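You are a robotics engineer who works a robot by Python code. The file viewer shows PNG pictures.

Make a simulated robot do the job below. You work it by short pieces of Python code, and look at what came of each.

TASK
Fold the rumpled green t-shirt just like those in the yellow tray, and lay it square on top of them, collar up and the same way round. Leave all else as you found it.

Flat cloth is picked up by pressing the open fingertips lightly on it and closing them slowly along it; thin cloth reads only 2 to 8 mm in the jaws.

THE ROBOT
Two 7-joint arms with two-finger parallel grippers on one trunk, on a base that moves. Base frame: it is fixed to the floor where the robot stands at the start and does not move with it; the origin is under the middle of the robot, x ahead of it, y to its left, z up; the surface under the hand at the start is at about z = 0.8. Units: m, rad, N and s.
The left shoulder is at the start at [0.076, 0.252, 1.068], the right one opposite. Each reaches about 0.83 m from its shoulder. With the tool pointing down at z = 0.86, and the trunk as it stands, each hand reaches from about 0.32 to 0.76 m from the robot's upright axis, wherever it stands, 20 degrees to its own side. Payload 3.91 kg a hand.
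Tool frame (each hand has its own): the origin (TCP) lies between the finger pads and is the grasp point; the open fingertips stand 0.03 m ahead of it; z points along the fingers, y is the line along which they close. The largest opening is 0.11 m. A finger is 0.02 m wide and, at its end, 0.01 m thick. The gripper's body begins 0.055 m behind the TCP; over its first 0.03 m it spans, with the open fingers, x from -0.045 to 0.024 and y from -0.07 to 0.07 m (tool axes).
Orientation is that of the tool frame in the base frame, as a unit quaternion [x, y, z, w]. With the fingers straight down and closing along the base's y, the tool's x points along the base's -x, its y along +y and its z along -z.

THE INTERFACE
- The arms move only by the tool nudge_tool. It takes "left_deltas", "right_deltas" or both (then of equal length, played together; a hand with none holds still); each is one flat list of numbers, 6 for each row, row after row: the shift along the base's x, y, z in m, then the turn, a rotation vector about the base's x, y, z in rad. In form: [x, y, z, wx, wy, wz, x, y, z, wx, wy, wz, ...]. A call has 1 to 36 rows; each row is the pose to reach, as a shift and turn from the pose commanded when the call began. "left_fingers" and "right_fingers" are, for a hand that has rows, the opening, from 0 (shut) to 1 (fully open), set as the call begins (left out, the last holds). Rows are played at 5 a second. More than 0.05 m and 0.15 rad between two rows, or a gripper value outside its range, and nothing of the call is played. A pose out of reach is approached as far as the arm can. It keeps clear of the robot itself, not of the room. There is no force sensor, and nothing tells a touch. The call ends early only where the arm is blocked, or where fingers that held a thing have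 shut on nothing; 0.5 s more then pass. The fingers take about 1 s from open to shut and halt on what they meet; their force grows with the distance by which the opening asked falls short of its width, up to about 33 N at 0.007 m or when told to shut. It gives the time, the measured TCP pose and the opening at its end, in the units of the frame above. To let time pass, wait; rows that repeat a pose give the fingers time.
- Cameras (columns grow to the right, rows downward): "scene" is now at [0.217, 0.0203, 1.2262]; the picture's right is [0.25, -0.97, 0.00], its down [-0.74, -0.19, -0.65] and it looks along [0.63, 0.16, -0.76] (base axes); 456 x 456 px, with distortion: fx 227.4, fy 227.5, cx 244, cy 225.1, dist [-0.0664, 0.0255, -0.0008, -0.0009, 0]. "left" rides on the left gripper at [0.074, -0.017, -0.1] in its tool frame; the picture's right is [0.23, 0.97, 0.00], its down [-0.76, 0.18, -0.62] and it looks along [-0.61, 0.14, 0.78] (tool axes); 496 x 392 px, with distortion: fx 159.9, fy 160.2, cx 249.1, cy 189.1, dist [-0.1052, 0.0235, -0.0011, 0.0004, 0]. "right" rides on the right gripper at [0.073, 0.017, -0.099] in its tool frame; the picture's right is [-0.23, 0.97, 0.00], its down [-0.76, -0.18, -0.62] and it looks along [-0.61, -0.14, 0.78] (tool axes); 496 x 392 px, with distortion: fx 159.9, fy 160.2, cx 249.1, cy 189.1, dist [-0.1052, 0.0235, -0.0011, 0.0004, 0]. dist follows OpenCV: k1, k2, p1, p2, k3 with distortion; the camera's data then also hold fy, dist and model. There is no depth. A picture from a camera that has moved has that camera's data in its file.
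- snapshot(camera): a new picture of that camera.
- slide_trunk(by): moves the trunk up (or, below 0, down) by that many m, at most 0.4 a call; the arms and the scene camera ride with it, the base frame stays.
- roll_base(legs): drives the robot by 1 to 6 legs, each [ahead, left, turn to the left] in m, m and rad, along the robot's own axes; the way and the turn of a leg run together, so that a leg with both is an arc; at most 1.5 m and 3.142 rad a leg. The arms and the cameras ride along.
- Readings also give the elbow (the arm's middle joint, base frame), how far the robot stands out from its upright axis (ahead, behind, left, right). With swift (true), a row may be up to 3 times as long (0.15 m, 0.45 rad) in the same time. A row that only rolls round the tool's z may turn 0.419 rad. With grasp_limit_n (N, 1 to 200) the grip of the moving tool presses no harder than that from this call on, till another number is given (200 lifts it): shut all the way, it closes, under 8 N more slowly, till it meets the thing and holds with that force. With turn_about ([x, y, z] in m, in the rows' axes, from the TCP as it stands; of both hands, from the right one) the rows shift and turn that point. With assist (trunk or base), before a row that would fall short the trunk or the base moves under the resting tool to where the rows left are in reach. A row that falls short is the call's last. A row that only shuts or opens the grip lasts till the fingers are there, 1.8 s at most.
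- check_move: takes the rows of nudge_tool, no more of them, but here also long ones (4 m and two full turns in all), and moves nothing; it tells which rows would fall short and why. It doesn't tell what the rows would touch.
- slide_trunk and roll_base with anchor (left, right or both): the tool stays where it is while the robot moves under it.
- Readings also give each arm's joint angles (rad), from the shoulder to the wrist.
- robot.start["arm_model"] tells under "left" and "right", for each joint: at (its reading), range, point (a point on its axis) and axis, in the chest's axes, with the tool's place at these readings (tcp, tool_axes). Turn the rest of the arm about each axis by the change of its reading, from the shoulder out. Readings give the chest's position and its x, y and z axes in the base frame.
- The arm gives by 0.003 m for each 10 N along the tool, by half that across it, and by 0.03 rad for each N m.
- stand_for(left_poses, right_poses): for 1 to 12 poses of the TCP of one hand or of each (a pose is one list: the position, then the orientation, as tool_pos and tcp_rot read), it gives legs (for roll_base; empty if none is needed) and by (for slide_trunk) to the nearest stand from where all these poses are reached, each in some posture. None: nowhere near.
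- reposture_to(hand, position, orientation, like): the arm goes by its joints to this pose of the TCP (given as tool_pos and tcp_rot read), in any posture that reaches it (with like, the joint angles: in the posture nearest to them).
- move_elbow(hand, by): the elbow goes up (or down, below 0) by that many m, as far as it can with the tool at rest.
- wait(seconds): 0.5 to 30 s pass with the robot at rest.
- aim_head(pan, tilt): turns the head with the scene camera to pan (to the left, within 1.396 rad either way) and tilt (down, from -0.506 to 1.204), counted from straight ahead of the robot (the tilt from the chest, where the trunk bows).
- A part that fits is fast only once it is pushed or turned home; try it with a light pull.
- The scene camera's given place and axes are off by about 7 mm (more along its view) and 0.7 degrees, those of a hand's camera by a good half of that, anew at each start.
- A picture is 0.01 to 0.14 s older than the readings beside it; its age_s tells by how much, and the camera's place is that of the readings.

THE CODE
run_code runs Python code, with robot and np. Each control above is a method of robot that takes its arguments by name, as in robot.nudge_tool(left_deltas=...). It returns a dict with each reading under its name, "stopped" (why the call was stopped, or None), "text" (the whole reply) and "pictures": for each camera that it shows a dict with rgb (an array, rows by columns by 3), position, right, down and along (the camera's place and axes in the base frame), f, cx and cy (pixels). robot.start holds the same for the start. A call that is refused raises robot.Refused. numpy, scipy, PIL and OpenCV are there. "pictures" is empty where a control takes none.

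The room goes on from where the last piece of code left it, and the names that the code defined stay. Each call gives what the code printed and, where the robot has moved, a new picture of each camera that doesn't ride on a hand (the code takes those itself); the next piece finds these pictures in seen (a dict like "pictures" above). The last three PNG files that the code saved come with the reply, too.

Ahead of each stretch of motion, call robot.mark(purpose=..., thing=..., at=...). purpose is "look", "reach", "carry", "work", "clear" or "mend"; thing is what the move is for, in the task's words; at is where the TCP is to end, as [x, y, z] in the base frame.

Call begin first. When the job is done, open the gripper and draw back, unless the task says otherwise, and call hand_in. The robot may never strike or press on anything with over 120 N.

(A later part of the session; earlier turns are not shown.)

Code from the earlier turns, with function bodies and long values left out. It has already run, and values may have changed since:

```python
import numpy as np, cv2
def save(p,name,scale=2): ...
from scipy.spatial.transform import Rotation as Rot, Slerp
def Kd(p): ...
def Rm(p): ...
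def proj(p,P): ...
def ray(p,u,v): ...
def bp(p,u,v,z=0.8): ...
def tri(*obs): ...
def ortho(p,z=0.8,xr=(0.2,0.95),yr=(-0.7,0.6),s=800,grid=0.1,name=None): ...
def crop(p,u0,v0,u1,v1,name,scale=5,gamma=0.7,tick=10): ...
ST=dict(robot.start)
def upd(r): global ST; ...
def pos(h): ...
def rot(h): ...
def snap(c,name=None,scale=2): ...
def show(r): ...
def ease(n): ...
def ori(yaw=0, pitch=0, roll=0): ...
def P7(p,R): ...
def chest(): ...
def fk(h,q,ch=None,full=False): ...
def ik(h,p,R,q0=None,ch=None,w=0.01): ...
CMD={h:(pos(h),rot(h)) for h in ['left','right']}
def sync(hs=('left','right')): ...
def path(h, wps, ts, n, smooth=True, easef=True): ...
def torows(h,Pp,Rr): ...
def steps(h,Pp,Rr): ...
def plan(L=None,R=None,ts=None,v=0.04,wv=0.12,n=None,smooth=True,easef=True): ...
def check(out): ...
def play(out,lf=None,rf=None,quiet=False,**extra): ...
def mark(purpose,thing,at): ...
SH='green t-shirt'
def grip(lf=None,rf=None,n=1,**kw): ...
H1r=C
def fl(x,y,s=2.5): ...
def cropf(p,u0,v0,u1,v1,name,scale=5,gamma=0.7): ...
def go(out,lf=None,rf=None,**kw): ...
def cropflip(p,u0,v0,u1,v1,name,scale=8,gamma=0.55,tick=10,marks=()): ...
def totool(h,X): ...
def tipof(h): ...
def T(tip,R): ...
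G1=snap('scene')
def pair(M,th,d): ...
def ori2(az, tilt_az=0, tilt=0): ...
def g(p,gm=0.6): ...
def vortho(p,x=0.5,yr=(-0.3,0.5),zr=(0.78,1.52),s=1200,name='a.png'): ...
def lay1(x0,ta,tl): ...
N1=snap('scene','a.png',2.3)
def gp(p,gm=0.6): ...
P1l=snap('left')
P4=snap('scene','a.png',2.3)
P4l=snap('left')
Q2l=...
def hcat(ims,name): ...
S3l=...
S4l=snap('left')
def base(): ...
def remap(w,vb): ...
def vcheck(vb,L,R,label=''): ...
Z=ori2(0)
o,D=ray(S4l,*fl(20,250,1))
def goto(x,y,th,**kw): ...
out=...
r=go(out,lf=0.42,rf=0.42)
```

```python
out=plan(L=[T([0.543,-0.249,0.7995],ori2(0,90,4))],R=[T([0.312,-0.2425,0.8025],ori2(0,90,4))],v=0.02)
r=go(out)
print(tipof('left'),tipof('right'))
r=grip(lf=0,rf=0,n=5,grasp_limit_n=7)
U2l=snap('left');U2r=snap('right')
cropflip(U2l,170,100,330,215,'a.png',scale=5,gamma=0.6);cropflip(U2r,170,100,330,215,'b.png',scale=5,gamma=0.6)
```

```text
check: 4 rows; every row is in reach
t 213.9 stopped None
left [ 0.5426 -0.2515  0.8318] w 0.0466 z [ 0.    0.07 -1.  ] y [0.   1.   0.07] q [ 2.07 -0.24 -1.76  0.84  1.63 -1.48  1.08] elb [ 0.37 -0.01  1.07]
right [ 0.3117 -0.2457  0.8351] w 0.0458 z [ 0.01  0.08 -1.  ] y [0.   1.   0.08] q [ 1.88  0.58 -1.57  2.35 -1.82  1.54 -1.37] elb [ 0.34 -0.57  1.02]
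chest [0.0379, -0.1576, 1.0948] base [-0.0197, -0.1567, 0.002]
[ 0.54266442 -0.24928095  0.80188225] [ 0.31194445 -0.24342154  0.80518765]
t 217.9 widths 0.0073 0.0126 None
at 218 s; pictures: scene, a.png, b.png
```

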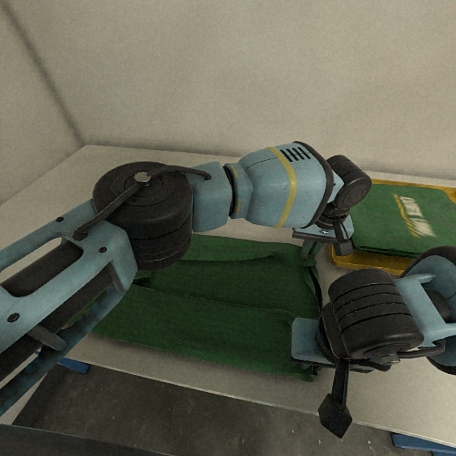

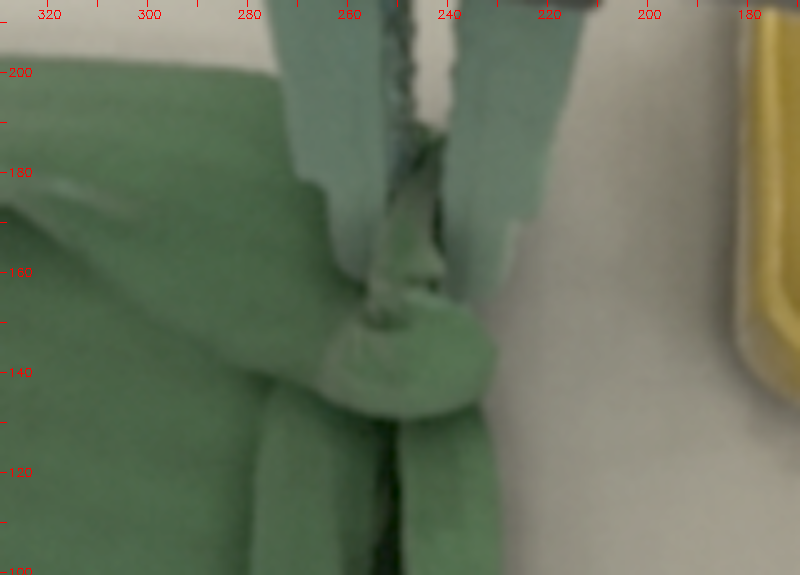

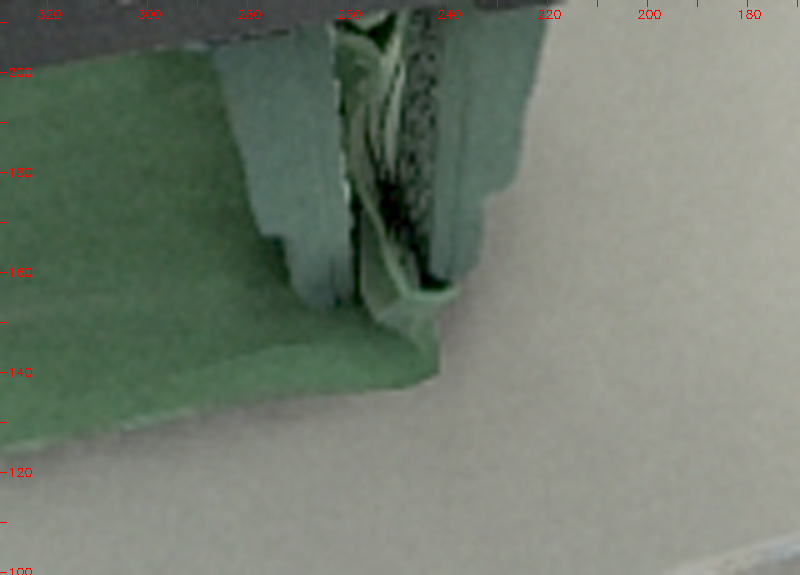

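```python
L=[T([0.544,-0.238,0.84],ori2(0,90,2)),T([0.547,-0.20,0.925],ori2(0,-90,6)),T([0.55,-0.132,1.0],ori2(0,-90,12))]
Rr=[T([0.313,-0.234,0.843],ori2(0,90,4)),T([0.316,-0.198,0.927],ori2(0,90,8)),T([0.319,-0.132,1.002],ori2(0,90,12))]
out=plan(L=L,R=Rr,v=0.028)
mark('work',SH+': fold the hem up to the shoulders',[0.55,0.36,0.84])
r=go(out,lf=0,rf=0,grasp_limit_n=18)
if r:
    U3=snap('scene');ortho(gp(U3),z=0.807,xr=(0.2,0.75),yr=(-0.35,0.5),s=1300,name='a.png',grid=0.05)
    U3l=snap('left');U3r=snap('right'); hcat([g(U3l)[::-1,::-1],g(U3r)[::-1,::-1]],'b.png'); print(r['text'])
```

```text
check: 10 rows; every row is in reach
t 220.4 stopped None
left [ 0.5492 -0.1256  1.0306] w 0.0047 z [ 0.   -0.2  -0.98] y [-0.    0.98 -0.2 ] q [ 2.3   0.29 -1.48  1.32  1.82 -1.58  1.07] elb [0.37 0.16 1.15]
right [ 0.3183 -0.1388  1.0316] w 0.0044 z [ 0.    0.21 -0.98] y [-0.    0.98  0.21] q [ 2.2   0.26 -1.23  2.09 -1.37  1.64 -1.27] elb [ 0.38 -0.47  1.13]
chest [0.0379, -0.1574, 1.0981] base [-0.0197, -0.1567, 0.002]
time: 220.4
left_tool_pos: [0.5492, -0.1256, 1.0306]
left_tcp_rot: [-0.001, 0.995, -0.102, 0.001]
left_width: 0.0047
left_joint angles: [2.302, 0.288, -1.477, 1.323, 1.819, -1.581, 1.07]
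left_elbow: [0.3749, 0.1608, 1.1541]
right_tool_pos: [0.3183, -0.1388, 1.0316]
right_tcp_rot: [-0.001, 0.995, 0.104, 0.002]
right_width: 0.0044
right_joint angles: [2.201, 0.258, -1.229, 2.093, -1.368, 1.641, -1.267]
right_elbow: [0.382, -0.4669, 1.1288]
left joints allow a turn about the tool's z of: [4.014, -2.443]
right joints allow a turn about the tool's z of: [4.538, -1.745]
trunk travel left (down, up): [-0.35, 0.164]
robot x, y, heading: [-0.0197, -0.1567, 0.002]
stands out: [0.62, 0.31, 0.39, 0.38]
chest position: [0.0379, -0.1574, 1.0981]
chest axes: [[0.8604, 0.001, -0.5095], [-0.0012, 1.0, 0.0], [0.5095, 0.0006, 0.8604]]
head pan, tilt: [0.152, 0.798]
at 221 s; pictures: scene, a.png, b.png
```

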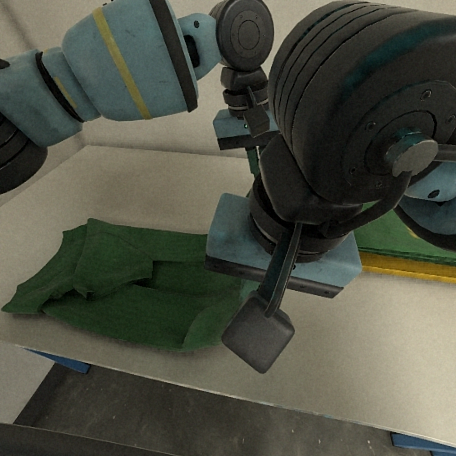

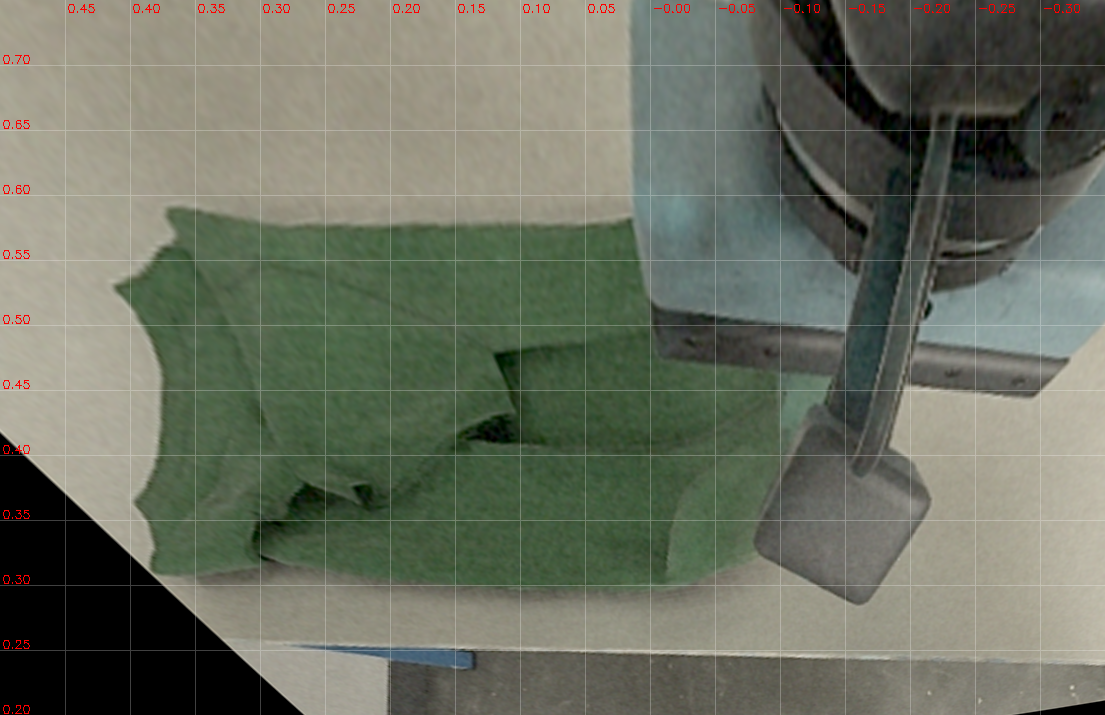

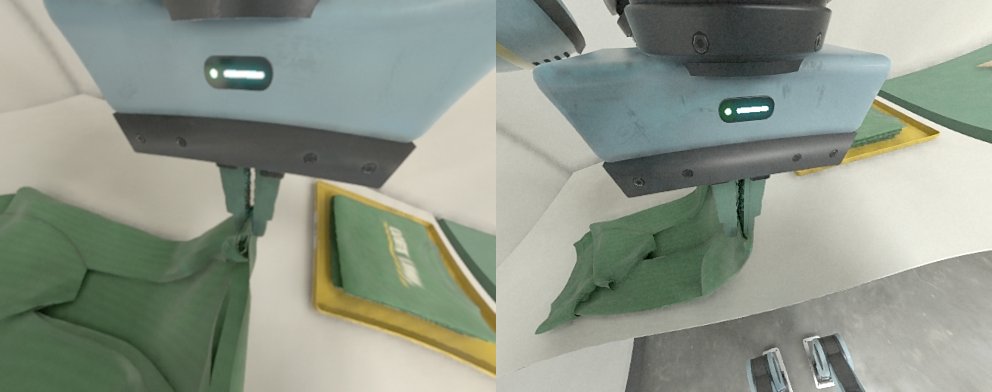

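```python
b=base()
r=upd(robot.roll_base(legs=[[0.003,0.365,0]])); show(r); sync(); print(tipof('left'),tipof('right'),r['stands out'])
L=[T([0.553,0.295,0.935],ori2(0,-90,8)),T([0.555,0.328,0.865],ori2(0,-90,8))]
Rr=[T([0.323,0.295,0.937],ori2(0,90,6)),T([0.325,0.328,0.868],ori2(0,-90,2))]
out=plan(L=L,R=Rr,v=0.024)
r=go(out)
if r:
    U4=snap('scene');U4l=snap('left');U4r=snap('right')
    a=ortho(gp(U4l),z=0.808,xr=(0.42,0.66),yr=(0.22,0.46),s=2200,grid=0.02)
    b_=ortho(gp(U4r),z=0.808,xr=(0.22,0.46),yr=(0.22,0.46),s=2200,grid=0.02)
    hcat([a,b_],'a.png')
    save(np.ascontiguousarray(g(U4l)[::-1,::-1]),'b.png',2);save(np.ascontiguousarray(g(U4r)[::-1,::-1]),'c.png',2)
```

```text
t 224.6 stopped None
left [0.5538 0.2318 1.0303] w 0.0047 z [ 0.   -0.2  -0.98] y [ 0.    0.98 -0.2 ] q [ 2.3   0.29 -1.48  1.32  1.82 -1.58  1.07] elb [0.38 0.52 1.15]
right [0.3229 0.219  1.0313] w 0.0044 z [ 0.    0.21 -0.98] y [0.   0.98 0.21] q [ 2.2   0.26 -1.23  2.09 -1.37  1.64 -1.27] elb [ 0.38 -0.11  1.13]
chest [0.0419, 0.2024, 1.0979] base [-0.0164, 0.203, -0.003]
[0.55385356 0.22571316 1.00092403] [0.32303177 0.22520329 1.00194865] [0.62, 0.31, 0.39, 0.38]
check: 8 rows; every row is in reach
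t 227.6 stopped None
left [0.5546 0.3313 0.8947] w 0.0047 z [ 0.   -0.14 -0.99] y [ 0.    0.99 -0.14] q [ 2.1   0.54 -1.58  1.53  1.65 -1.44  0.98] elb [0.36 0.6  1.09]
right [0.3248 0.3285 0.898 ] w 0.0044 z [ 0.   -0.03 -1.  ] y [-0.    1.   -0.03] q [ 2.09 -0.16 -1.56  1.7  -1.58  1.62 -1.29] elb [0.38 0.03 1.08]
chest [0.0417, 0.2019, 1.0982] base [-0.0164, 0.2028, -0.003]
at 228 s; pictures: scene, a.png, b.png, c.png
```

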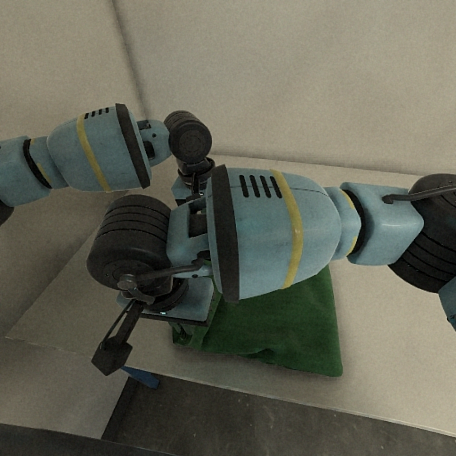

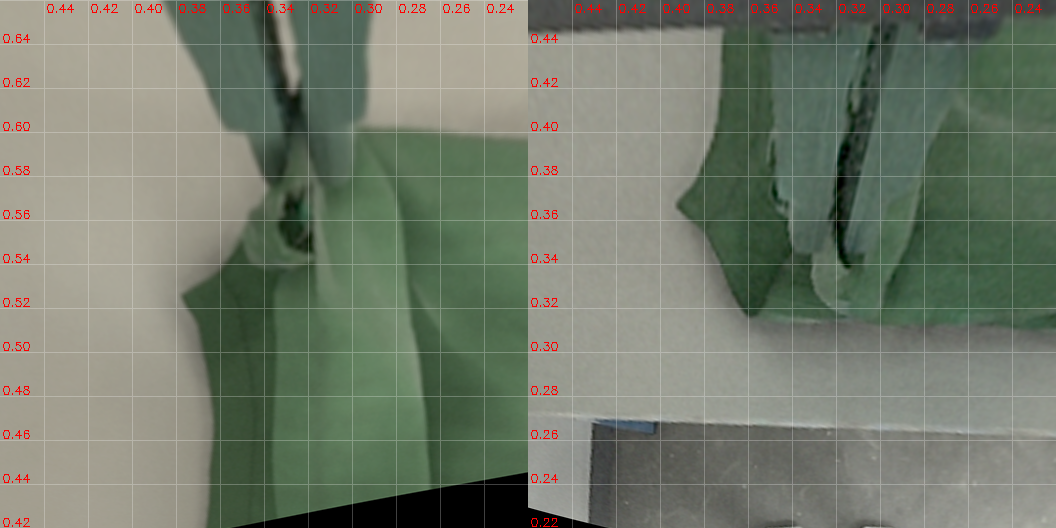

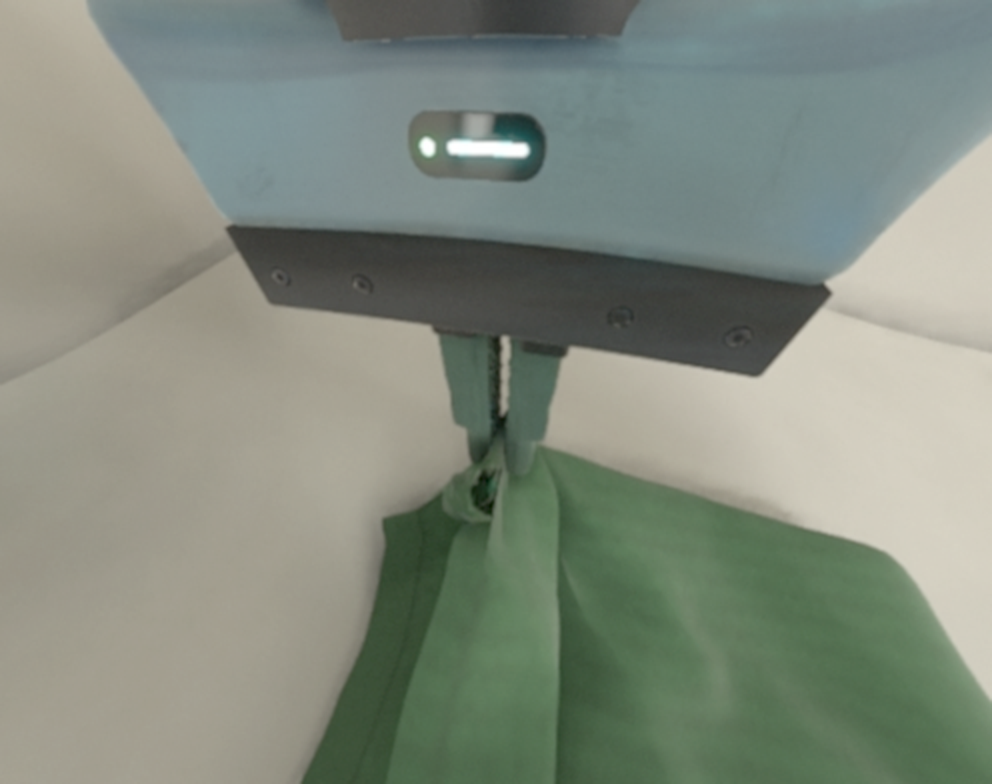

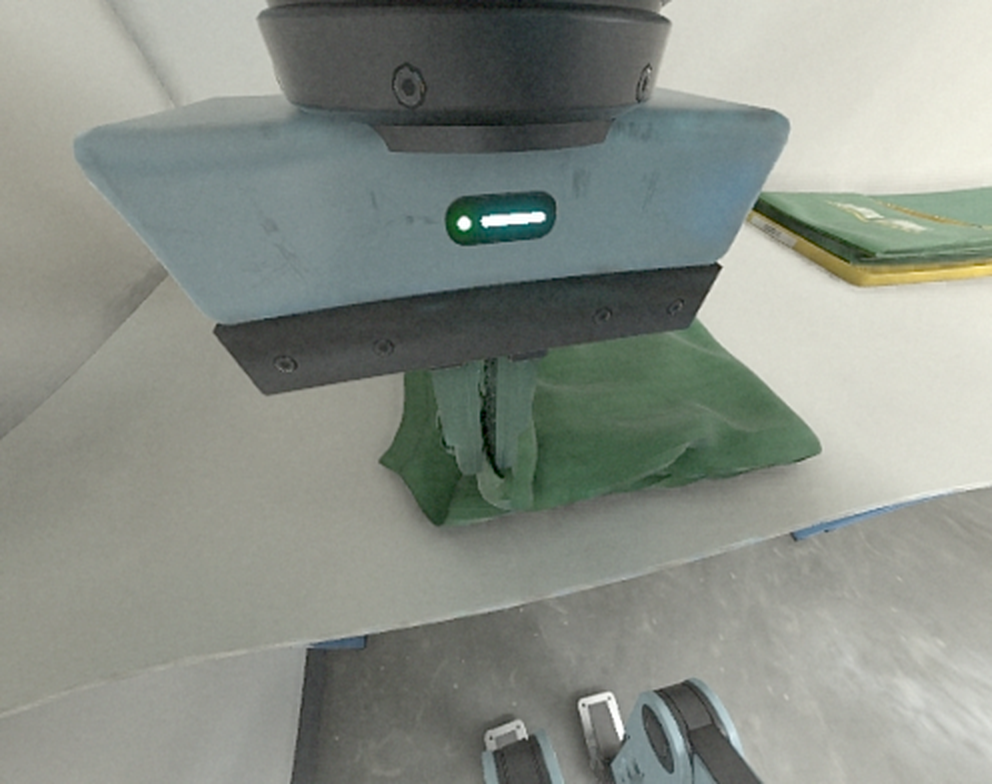

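```python
TL=ori2(0,-90,8)
out=plan(L=[T([0.556,0.327,0.84],TL),T([0.556,0.316,0.822],TL)],R=[T([0.331,0.341,0.842],ori2(0,-90,5)),T([0.333,0.333,0.825],TL)],v=0.012)
o2=plan(L=[T([0.556,0.341,0.802],TL)],R=[T([0.333,0.358,0.805],TL)]); t=check(o2)
if 'every row' in t:
    r=go(out)
    out=plan(L=[T([0.556,0.341,0.822],TL)],R=[T([0.333,0.358,0.825],TL)],n=3)
    r=go(out,lf=0.5,rf=0.5)
    U5=snap('scene');U5l=snap('left');U5r=snap('right')
    cropflip(U5l,160,90,340,215,'a.png',scale=5,gamma=0.6);cropflip(U5r,160,90,340,215,'b.png',scale=5,gamma=0.6)
    ortho(gp(U5),z=0.815,xr=(0.2,0.75),yr=(-0.1,0.5),s=1300,name='c.png',grid=0.05)
```

```text
check: 2 rows; right hand would fall short: row 2 (row 2: the arm would meet the robot's body; short by 0.02 m and 0.035 rad; the last pose is in reach with the trunk moved by 0.05 m; with assist the robot looks for a place from which the rows are in reach)
at 228 s; pictures: scene
```

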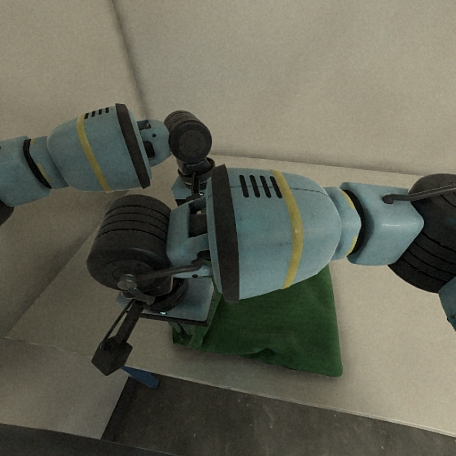

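```python
r=upd(robot.slide_trunk(by=0.08,anchor='both')); show(r); sync()
out=plan(L=[T([0.556,0.327,0.84],TL),T([0.556,0.316,0.822],TL)],R=[T([0.331,0.341,0.842],ori2(0,-90,5)),T([0.333,0.333,0.825],TL)],v=0.012)
o2=plan(L=[T([0.556,0.341,0.802],TL)],R=[T([0.333,0.358,0.805],TL)]); t=check(o2)
if 'every row' in t:
    r=go(out)
    out=plan(L=[T([0.556,0.341,0.822],TL)],R=[T([0.333,0.358,0.825],TL)],n=3)
    r=go(out,lf=0.5,rf=0.5)
    U5=snap('scene');U5l=snap('left');U5r=snap('right')
    cropflip(U5l,160,90,340,215,'a.png',scale=5,gamma=0.6);cropflip(U5r,160,90,340,215,'b.png',scale=5,gamma=0.6)
    ortho(gp(U5),z=0.815,xr=(0.2,0.75),yr=(-0.1,0.5),s=1300,name='c.png',grid=0.05)
```

```text
t 229.6 stopped None
left [0.5545 0.331  0.8942] w 0.0047 z [-0.   -0.14 -0.99] y [ 0.    0.99 -0.14] q [ 1.88  0.48 -1.69  1.4   1.6  -1.28  0.9 ] elb [0.35 0.58 1.14]
right [0.3245 0.3286 0.8978] w 0.0044 z [ 0.   -0.03 -1.  ] y [-0.    1.   -0.03] q [ 1.89 -0.16 -1.74  1.62 -1.66  1.45 -1.35] elb [0.36 0.03 1.14]
chest [0.0224, 0.2019, 1.1784] base [-0.0164, 0.2028, -0.003]
check: 2 rows; every row is in reach
check: 5 rows; every row is in reach
t 231.1 stopped None
left [0.5559 0.3207 0.8523] w 0.0047 z [-0.   -0.14 -0.99] y [-0.01  0.99 -0.14] q [ 1.81  0.44 -1.7   1.33  1.56 -1.23  0.9 ] elb [0.35 0.57 1.11]
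right [0.3329 0.3375 0.8545] w 0.0044 z [ 0.   -0.15 -0.99] y [ 0.    0.99 -0.15] q [ 1.83 -0.27 -1.83  1.42 -1.66  1.48 -1.42] elb [0.35 0.07 1.12]
chest [0.0222, 0.202, 1.1785] base [-0.0164, 0.2028, -0.003]
check: 3 rows; every row is in reach
t 232.7 stopped None
left [0.556  0.345  0.8525] w 0.0549 z [ 0.   -0.14 -0.99] y [-0.01  0.99 -0.14] q [ 1.8   0.49 -1.69  1.35  1.56 -1.23  0.87] elb [0.34 0.58 1.11]
right [0.3333 0.3621 0.8551] w 0.0552 z [-0.   -0.14 -0.99] y [ 0.    0.99 -0.14] q [ 1.65 -0.32 -1.66  1.31 -1.86  1.65 -1.49] elb [0.33 0.08 1.07]
chest [0.0223, 0.2019, 1.179] base [-0.0164, 0.2028, -0.003]
at 233 s; pictures: scene, a.png, b.png, c.png
```

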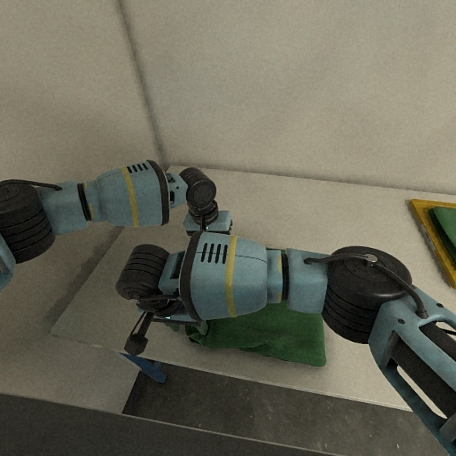

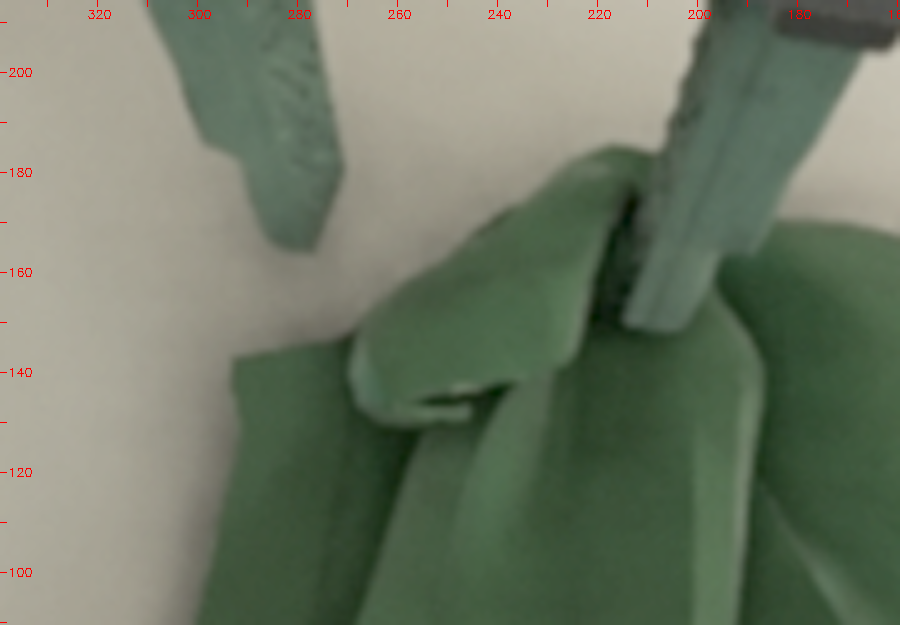

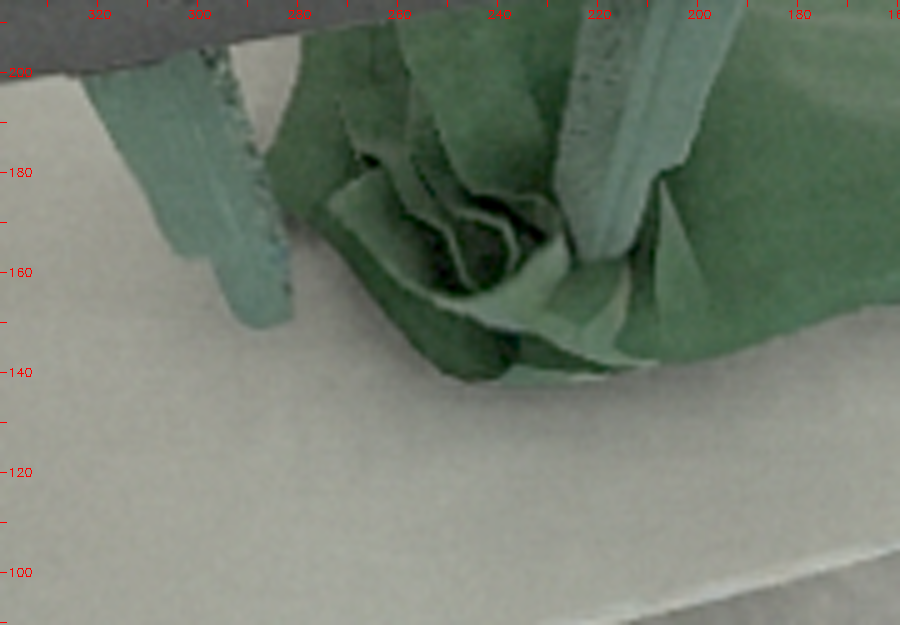

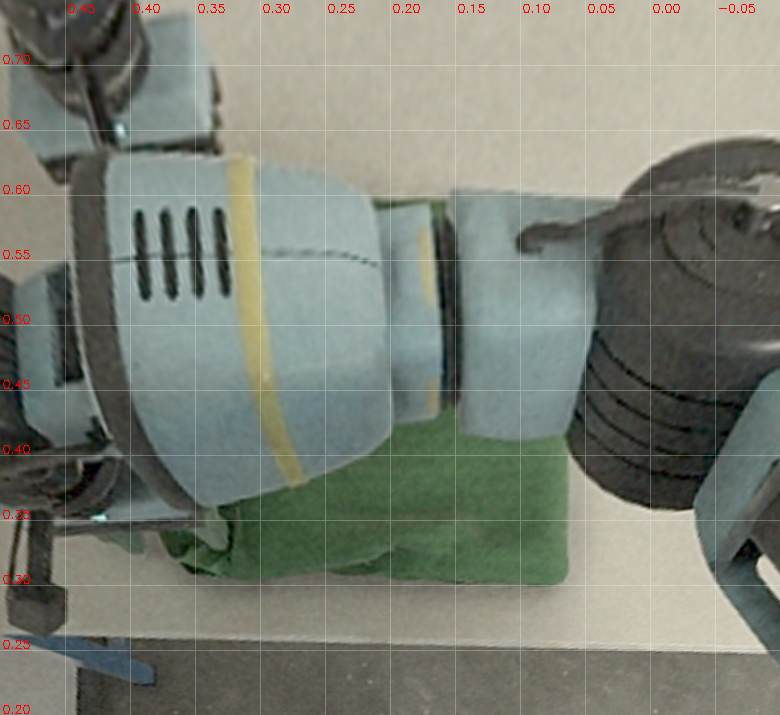

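```python
mark('reach',SH+': both collar-end corners, all layers',[0.551,0.343,0.832])
out=plan(L=[T([0.551,0.338,0.802],TL)],R=[T([0.334,0.357,0.805],TL)],n=2)
r=go(out); print(tipof('left'),tipof('right'))
U6l=snap('left');U6r=snap('right')
pl,pr=CMD['left'],CMD['right']
fr=np.array([0.75,1,1,1,1,1])
out={'left':(pl[0]+np.outer(fr,[0,-0.018,0.0015]),Rot.concatenate([pl[1]]*6)),'right':(pr[0]+np.outer(fr,[0,-0.018,0.0015]),Rot.concatenate([pr[1]]*6))}
r=play(out,lf=0,rf=0,grasp_limit_n=7.5)
U7l=snap('left');U7r=snap('right')
def cf(p,u0,v0,u1,v1,s=4,gm=0.6): return cv2.resize(np.ascontiguousarray(g(p,gm)[v0:v1,u0:u1][::-1,::-1]),None,fx=s,fy=s,interpolation=cv2.INTER_CUBIC)
hcat([cf(U6l,180,100,320,215),cf(U6r,180,100,320,215)],'a.png');hcat([cf(U7l,180,100,320,215),cf(U7r,180,100,320,215)],'b.png')
```

```text
check: 2 rows; every row is in reach
t 233.8 stopped None
left [0.5506 0.3414 0.8338] w 0.0549 z [ 0.   -0.14 -0.99] y [-0.01  0.99 -0.14] q [ 1.78  0.48 -1.72  1.35  1.54 -1.18  0.87] elb [0.34 0.58 1.11]
right [0.3342 0.361  0.8383] w 0.0549 z [-0.   -0.14 -0.99] y [ 0.    0.99 -0.14] q [ 1.62 -0.32 -1.69  1.28 -1.88  1.62 -1.5 ] elb [0.33 0.08 1.06]
chest [0.0211, 0.2014, 1.1803] base [-0.0164, 0.2028, -0.003]
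[0.55073254 0.33714916 0.80410298] [0.33413178 0.35681233 0.80859379]
t 235.8 stopped None
left [0.5509 0.3236 0.8354] w 0.0319 z [ 0.   -0.14 -0.99] y [-0.    0.99 -0.14] q [ 1.78  0.44 -1.71  1.33  1.54 -1.2   0.9 ] elb [0.35 0.57 1.11]
right [0.3342 0.3434 0.838 ] w 0.0349 z [ 0.   -0.15 -0.99] y [-0.    0.99 -0.15] q [ 1.63 -0.27 -1.69  1.36 -1.87  1.63 -1.48] elb [0.33 0.07 1.06]
chest [0.0215, 0.2017, 1.1801] base [-0.0164, 0.2028, -0.003]
at 237 s; pictures: scene, a.png, b.png
```

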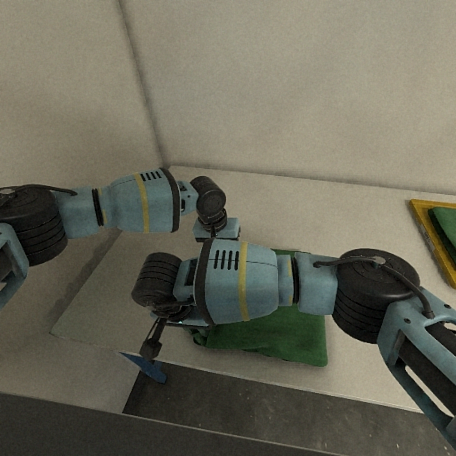

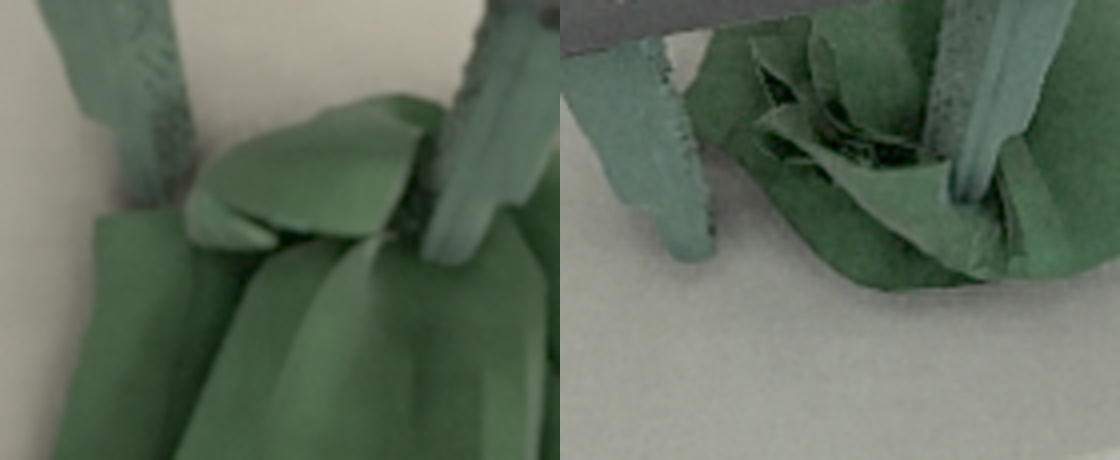

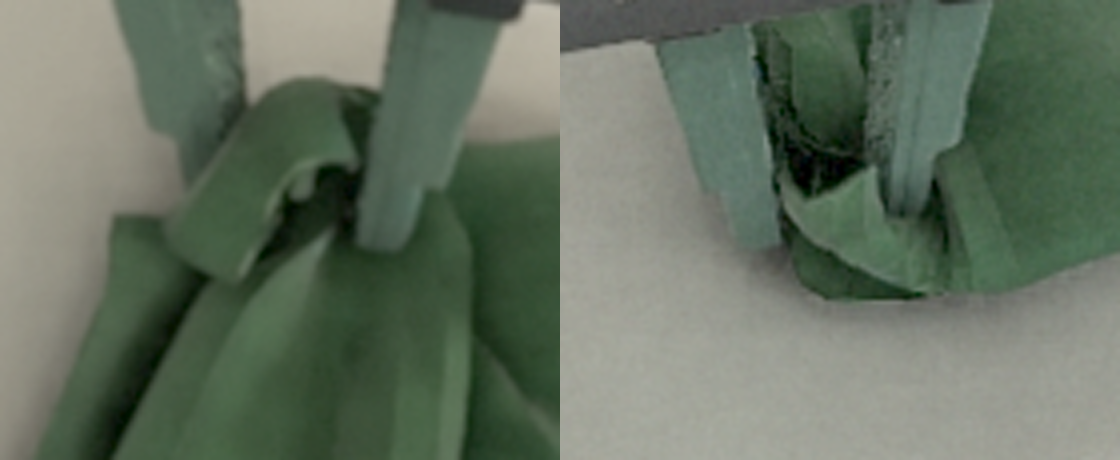

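```python
r=grip(lf=0,rf=0,n=4,grasp_limit_n=20)
U8l=snap('left');U8r=snap('right')
hcat([cf(U8l,180,100,320,215),cf(U8r,180,100,320,215)],'b.png')
```

```text
t 241.5 widths 0.0095 0.0062 None
at 242 s; pictures: scene, b.png
```

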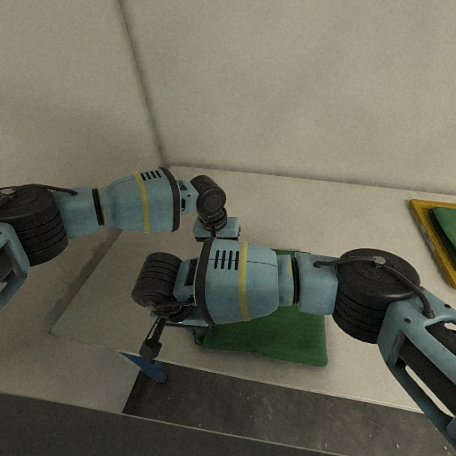

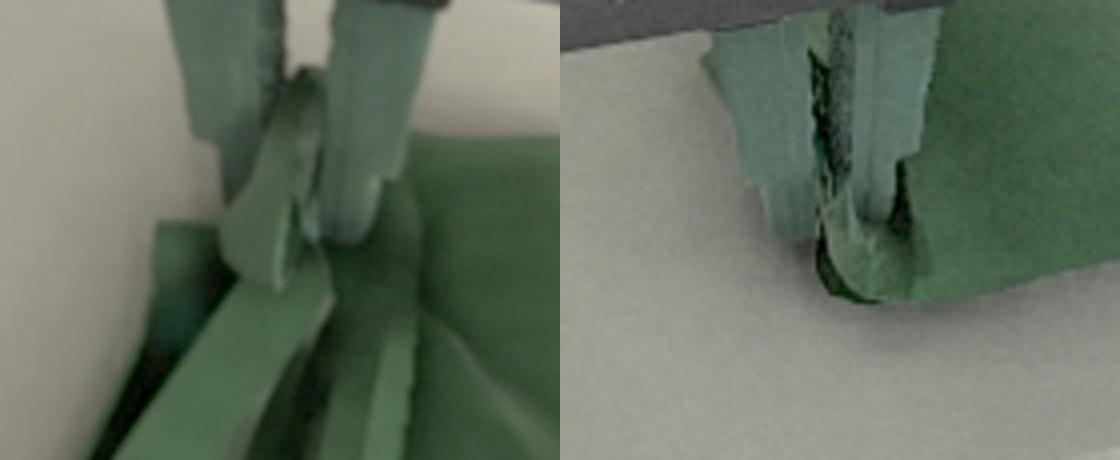

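```python
out=plan(L=[T([0.553,0.295,0.90],ori2(0,-90,8))],R=[T([0.331,0.312,0.903],ori2(0,90,2))],v=0.02)
mark('carry',SH+' (folded) to the stack in the yellow tray',[0.83,-0.67,0.87])
r=go(out)
V1l=snap('left');V1r=snap('right')
hcat([cf(V1l,130,40,370,230,3),cf(V1r,130,40,370,230,3)],'b.png')
```

```text
check: 6 rows; every row is in reach
t 243.9 stopped None
left [0.5528 0.2996 0.931 ] w 0.0073 z [-0.   -0.14 -0.99] y [-0.01  0.99 -0.14] q [ 1.92  0.42 -1.64  1.39  1.62 -1.35  0.97] elb [0.36 0.56 1.15]
right [0.3309 0.3113 0.9327] w 0.0062 z [-0.    0.03 -1.  ] y [0.   1.   0.03] q [ 1.73 -0.06 -1.5   1.72 -1.8   1.66 -1.38] elb [ 0.36 -0.    1.09]
chest [0.0224, 0.2019, 1.1789] base [-0.0164, 0.2028, -0.003]
at 244 s; pictures: scene, b.png
```

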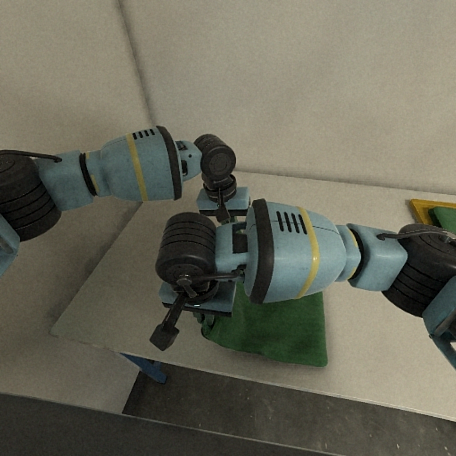

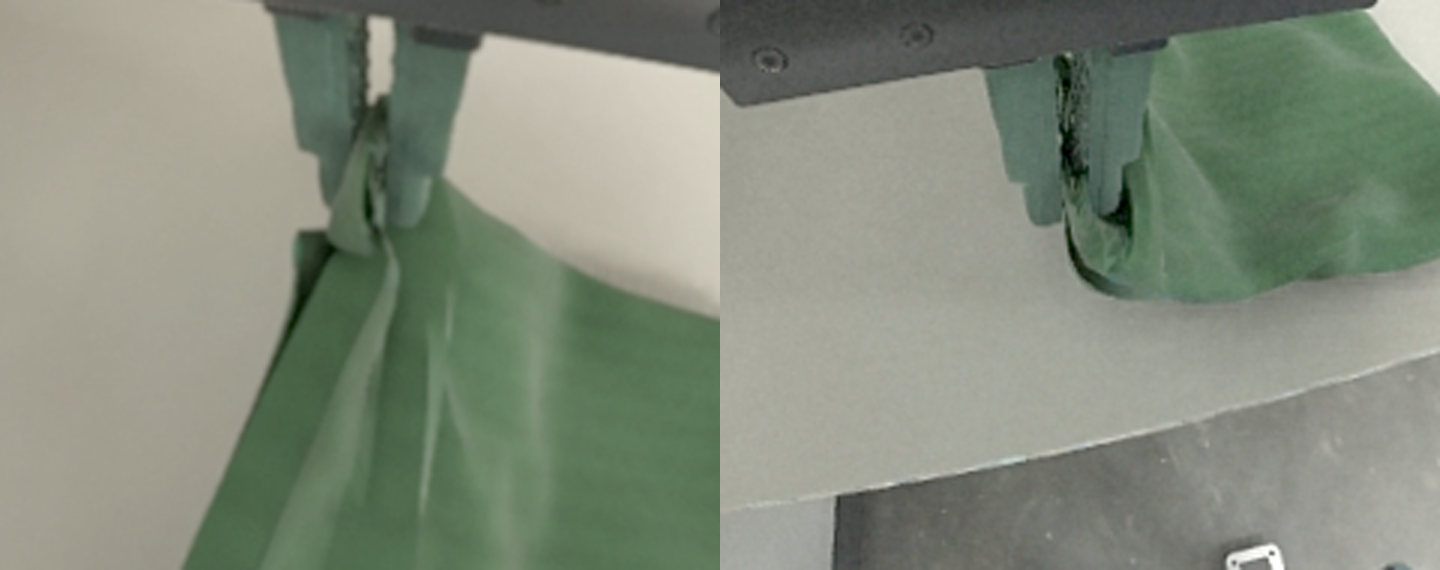

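```python
def inrobot(p,b):
    Rz=Rot.from_euler('z',-b[2]); q=dict(p)
    q['position']=Rz.apply(np.array(p['position'])-[b[0],b[1],0])
    for k in ('right','down','along'): q[k]=Rz.apply(np.array(p[k]))
    return q
a1=inrobot(P4l,[-0.0972,-0.0034,0.064]);a2=inrobot(S3l,[0.0767,-0.0026,-0.001]);a3=inrobot(Q2l,[-0.0974,-0.0034,0.064]);a4=inrobot(P1l,[-0.0369,-0.002,-0.007])
def side(p,y,name=None):
    s=800;zr=(0.3,1.2);xr=(-0.3,0.4)
    H=int((zr[1]-zr[0])*s);W=int((xr[1]-xr[0])*s)
    Zz,X=np.meshgrid(zr[1]-np.arange(H)/s,xr[0]+np.arange(W)/s,indexing='ij')
    P=np.stack([X.ravel(),np.full(X.size,y),Zz.ravel()],1)
    Q=(P-p['position'])@Rm(p).T; okk=(Q[:,2]>0.01)&(np.hypot(Q[:,0],Q[:,1])/np.maximum(Q[:,2],1e-3)<2.2)
    uv=np.nan_to_num(proj(p,P),nan=-100).astype(np.float32); uv[~okk]=-100
    im=cv2.remap(g(p),uv[:,0].reshape(H,W),uv[:,1].reshape(H,W),cv2.INTER_LINEAR)
    for z in np.arange(0.4,1.2,0.1):
        r_=int((zr[1]-z)*s);cv2.line(im,(0,r_),(W,r_),(255,255,0),1);cv2.putText(im,'%.1f'%z,(2,r_-2),0,0.45,(255,0,0),1)
    for x in np.arange(-0.2,0.4,0.1):
        c=int((x-xr[0])*s);cv2.line(im,(c,0),(c,H),(255,255,0),1);cv2.putText(im,'%.1f'%x,(c+2,12),0,0.45,(255,0,0),1)
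    return im
hcat([side(a1,0.12),side(a2,0.12)],'a.png')
print('leg foot',bp(P4,1030/2.3,1015/2.3,0.0).round(2),bp(N1,960/2.3,930/2.3,0.1).round(2),bp(N1,1030/2.3,925/2.3,0.1).round(2),bp(N1,325/2.3,830/2.3,0).round(2),bp(P4,305/2.3,805/2.3,0).round(2))
hcat([ortho(gp(G1),z=0.836,xr=(0.5,0.95),yr=(-0.78,-0.28),s=1100,grid=0.05),ortho(gp(H1r),z=0.836,xr=(0.5,0.95),yr=(-0.78,-0.28),s=1100,grid=0.05)],'b.png')
```

```text
leg foot [ 0.29 -0.79  0.  ] [ 0.33 -0.79  0.1 ] [ 0.36 -0.93  0.1 ] [0.33 0.64 0.  ] [0.32 0.65 0.  ]
at 244 s; pictures: a.png, b.png
```

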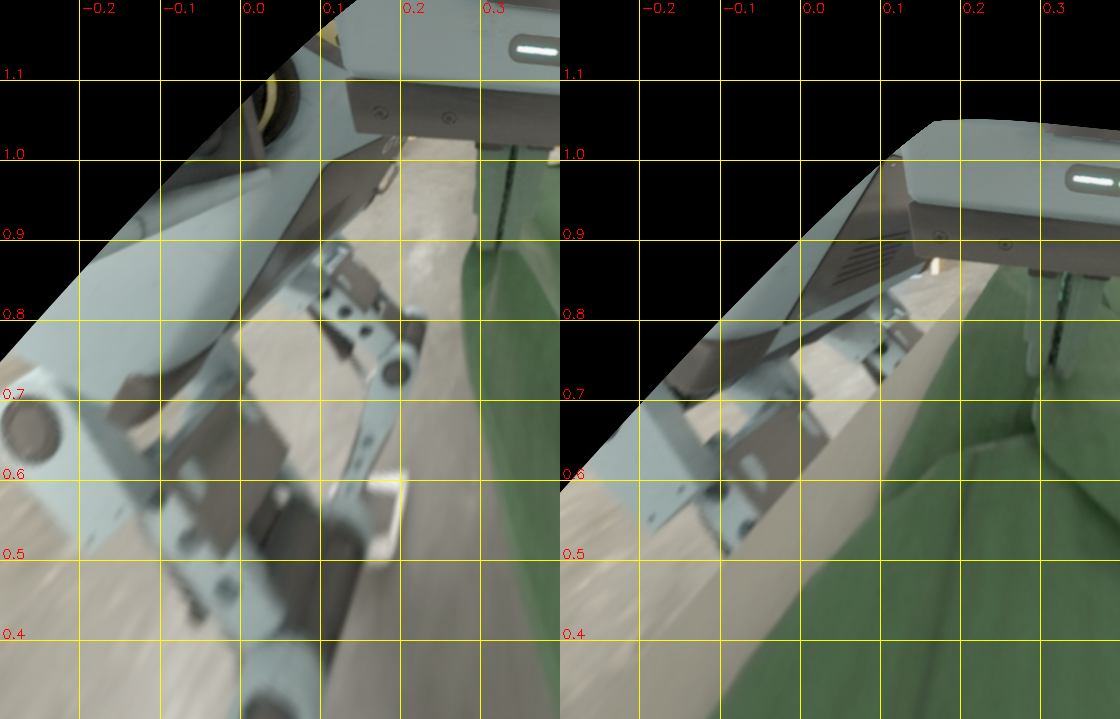

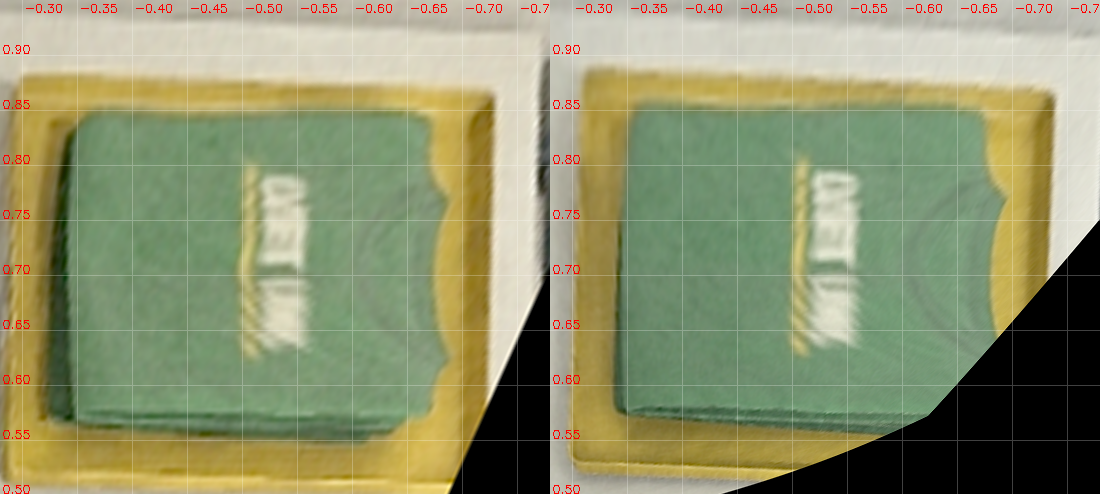

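```python
def laywp(ltilt,rtilt):
    L=[T([0.824,-0.33,1.18],ori2(-5,-10,35)),T([0.824,-0.49,1.0],ori2(-3,0,25)),T([0.824,-0.645,0.855],ori2(0,*ltilt))]
    R=[T([0.603,-0.33,1.18],ori2(-5,50,38)),T([0.603,-0.49,1.0],ori2(-3,55,28)),T([0.603,-0.645,0.855],ori2(0,*rtilt))]
    return L,R
for vb in [(0.11,-0.50,-25),(0.12,-0.53,-18),(0.11,-0.48,-32),(0.13,-0.52,-25)]:
    L,R=laywp((25,24),(50,30)); vcheck(vb,L,R,'lay')
```

```text
lay [ 0.11 -0.5  -0.44] right hand would fall short: row 1, 2 (row 1: the arm would meet the robot's body; short by 0.177 m and 0.349 rad; another posture of the arm reaches the last pose; with assist the robot looks for a place from which the rows are in reach)
lay [ 0.12 -0.53 -0.31] right hand would fall short: row 1, 2 (row 1: the arm would meet the robot's body; short by 0.151 m and 0.297 rad; another posture of the arm reaches the last pose; with assist the robot looks for a place from which the rows are in reach)
lay [ 0.11 -0.48 -0.56] right hand would fall short: row 1, 2 (row 1: the arm would meet the robot's body; short by 0.207 m and 0.419 rad; another posture of the arm reaches the last pose; with assist the robot looks for a place from which the rows are in reach)
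lay [ 0.13 -0.52 -0.44] right hand would fall short: row 1, 2 (row 1: the arm would meet the robot's body; short by 0.193 m and 0.384 rad; another posture of the arm reaches the last pose; with assist the robot looks for a place from which the rows are in reach)
at 244 s; pictures: scene
```

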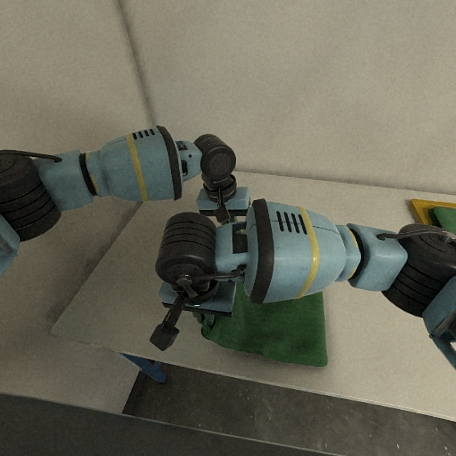

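```python
def laywp(lt,rt):
    L=[T([0.824,-0.35,1.17],ori2(0,-15,30)),T([0.824,-0.43,1.07],ori2(0,-10,26)),T([0.824,-0.54,0.96],ori2(0,5,22)),T([0.824,-0.645,0.855],ori2(0,*lt))]
    R=[T([0.603,-0.35,1.17],ori2(0,65,35)),T([0.603,-0.43,1.07],ori2(0,65,30)),T([0.603,-0.54,0.96],ori2(0,65,28)),T([0.603,-0.645,0.855],ori2(0,*rt))]
    return L,R
for vb in [(0.17,-0.52,0),(0.19,-0.52,0),(0.17,-0.55,0),(0.17,-0.48,-8),(0.19,-0.5,-5),(0.17,-0.58,5)]:
    L,R=laywp((25,22),(60,30)); vcheck(vb,L,R,'lay')
```

```text
lay [ 0.17 -0.52  0.  ] left hand would fall short: row 4 (row 4: the arm would meet the robot's body; short by 0.074 m and 0.07 rad; no clear posture reaches the last pose from here; it does with the base 0.0 m ahead and -0.1 to the left and the trunk moved by -0.15; with assist the robot looks for a place from which the rows are in reach)
lay [ 0.19 -0.52  0.  ] left hand would fall short: row 4 (row 4: the arm would meet the robot's body; short by 0.057 m and 0.052 rad; no clear posture reaches the last pose from here; it does with the base 0.0 m ahead and -0.1 to the left and the trunk moved by -0.15; with assist the robot looks for a place from which the rows are in reach)
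lay [ 0.17 -0.55  0.  ] left hand would fall short: row 4 (row 4: the arm would meet the robot's body; short by 0.044 m and 0.035 rad; no clear posture reaches the last pose from here; it does with the base 0.071 m ahead and -0.071 to the left; it does with the tool turned by [-0.332, -0.349, -0.192] rad about the base axes; with assist the robot looks for a place from which the rows are in reach)
lay [ 0.17 -0.48 -0.14] left hand would fall short: row 4 (row 4: the arm would meet the robot's body; short by 0.048 m and 0.052 rad; no clear posture reaches the last pose from here; it does with the base 0.071 m ahead and -0.071 to the left; it does with the tool turned by [-0.279, -0.401, -0.192] rad about the base axes; with assist the robot looks for a place from which the rows are in reach)
lay [ 0.19 -0.5  -0.09] left hand would fall short: row 4 (row 4: the arm would meet the robot's body; short by 0.037 m and 0.035 rad; no clear posture reaches the last pose from here; it does with the base 0.071 m ahead and -0.071 to the left; it does with the tool turned by [-0.297, -0.384, -0.192] rad about the base axes; with assist the robot looks for a place from which the rows are in reach)
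lay [ 0.17 -0.58  0.09] left hand would fall short: row 4 (row 4: the arm would meet the robot's body; short by 0.057 m and 0.052 rad; no clear posture reaches the last pose from here; it does with the base 0.1 m ahead and 0.0 to the left and the trunk moved by -0.15; with assist the robot looks for a place from which the rows are in reach)
at 244 s; pictures: scene
```

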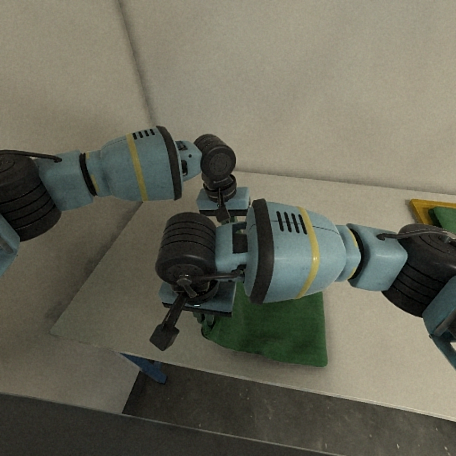

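```python
for vb in [(0.19,-0.52,-8),(0.18,-0.53,-6),(0.19,-0.54,-4),(0.18,-0.51,-10)]:
  for lt in [(25,22),(5,20)]:
    L,R=laywp(lt,(60,28)); vcheck(vb,L,R,str(lt))
```

```text
(25, 22) [ 0.19 -0.52 -0.14] every row is in reach
(5, 20) [ 0.19 -0.52 -0.14] every row is in reach
(25, 22) [ 0.18 -0.53 -0.1 ] left hand would fall short: row 4 (row 4: the arm would meet the robot's body; short by 0.006 m and 0.0 rad; the last pose is in reach with the trunk moved by -0.1 m; with assist the robot looks for a place from which the rows are in reach)
(5, 20) [ 0.18 -0.53 -0.1 ] every row is in reach
(25, 22) [ 0.19 -0.54 -0.07] left hand would fall short: row 4 (row 4: the arm would meet the robot's body; short by 0.004 m and 0.0 rad; the last pose is in reach with the trunk moved by -0.2 m; with assist the robot looks for a place from which the rows are in reach)
(5, 20) [ 0.19 -0.54 -0.07] every row is in reach
(25, 22) [ 0.18 -0.51 -0.17] every row is in reach
(5, 20) [ 0.18 -0.51 -0.17] every row is in reach
at 244 s; pictures: scene
```

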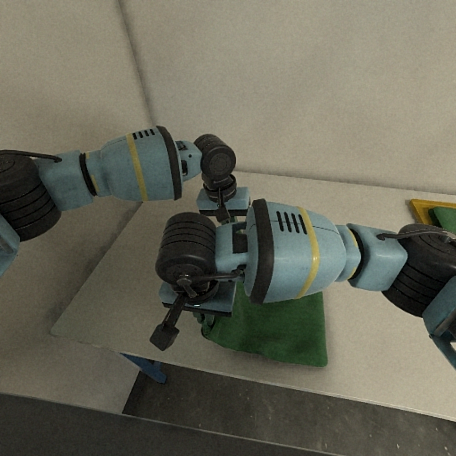

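```python
print(tipof('left'),tipof('right'))
```

```text
[0.55275258 0.2954713  0.9012855 ] [0.33084091 0.31219986 0.90271356]
at 244 s; pictures: none, as the robot has not moved
```

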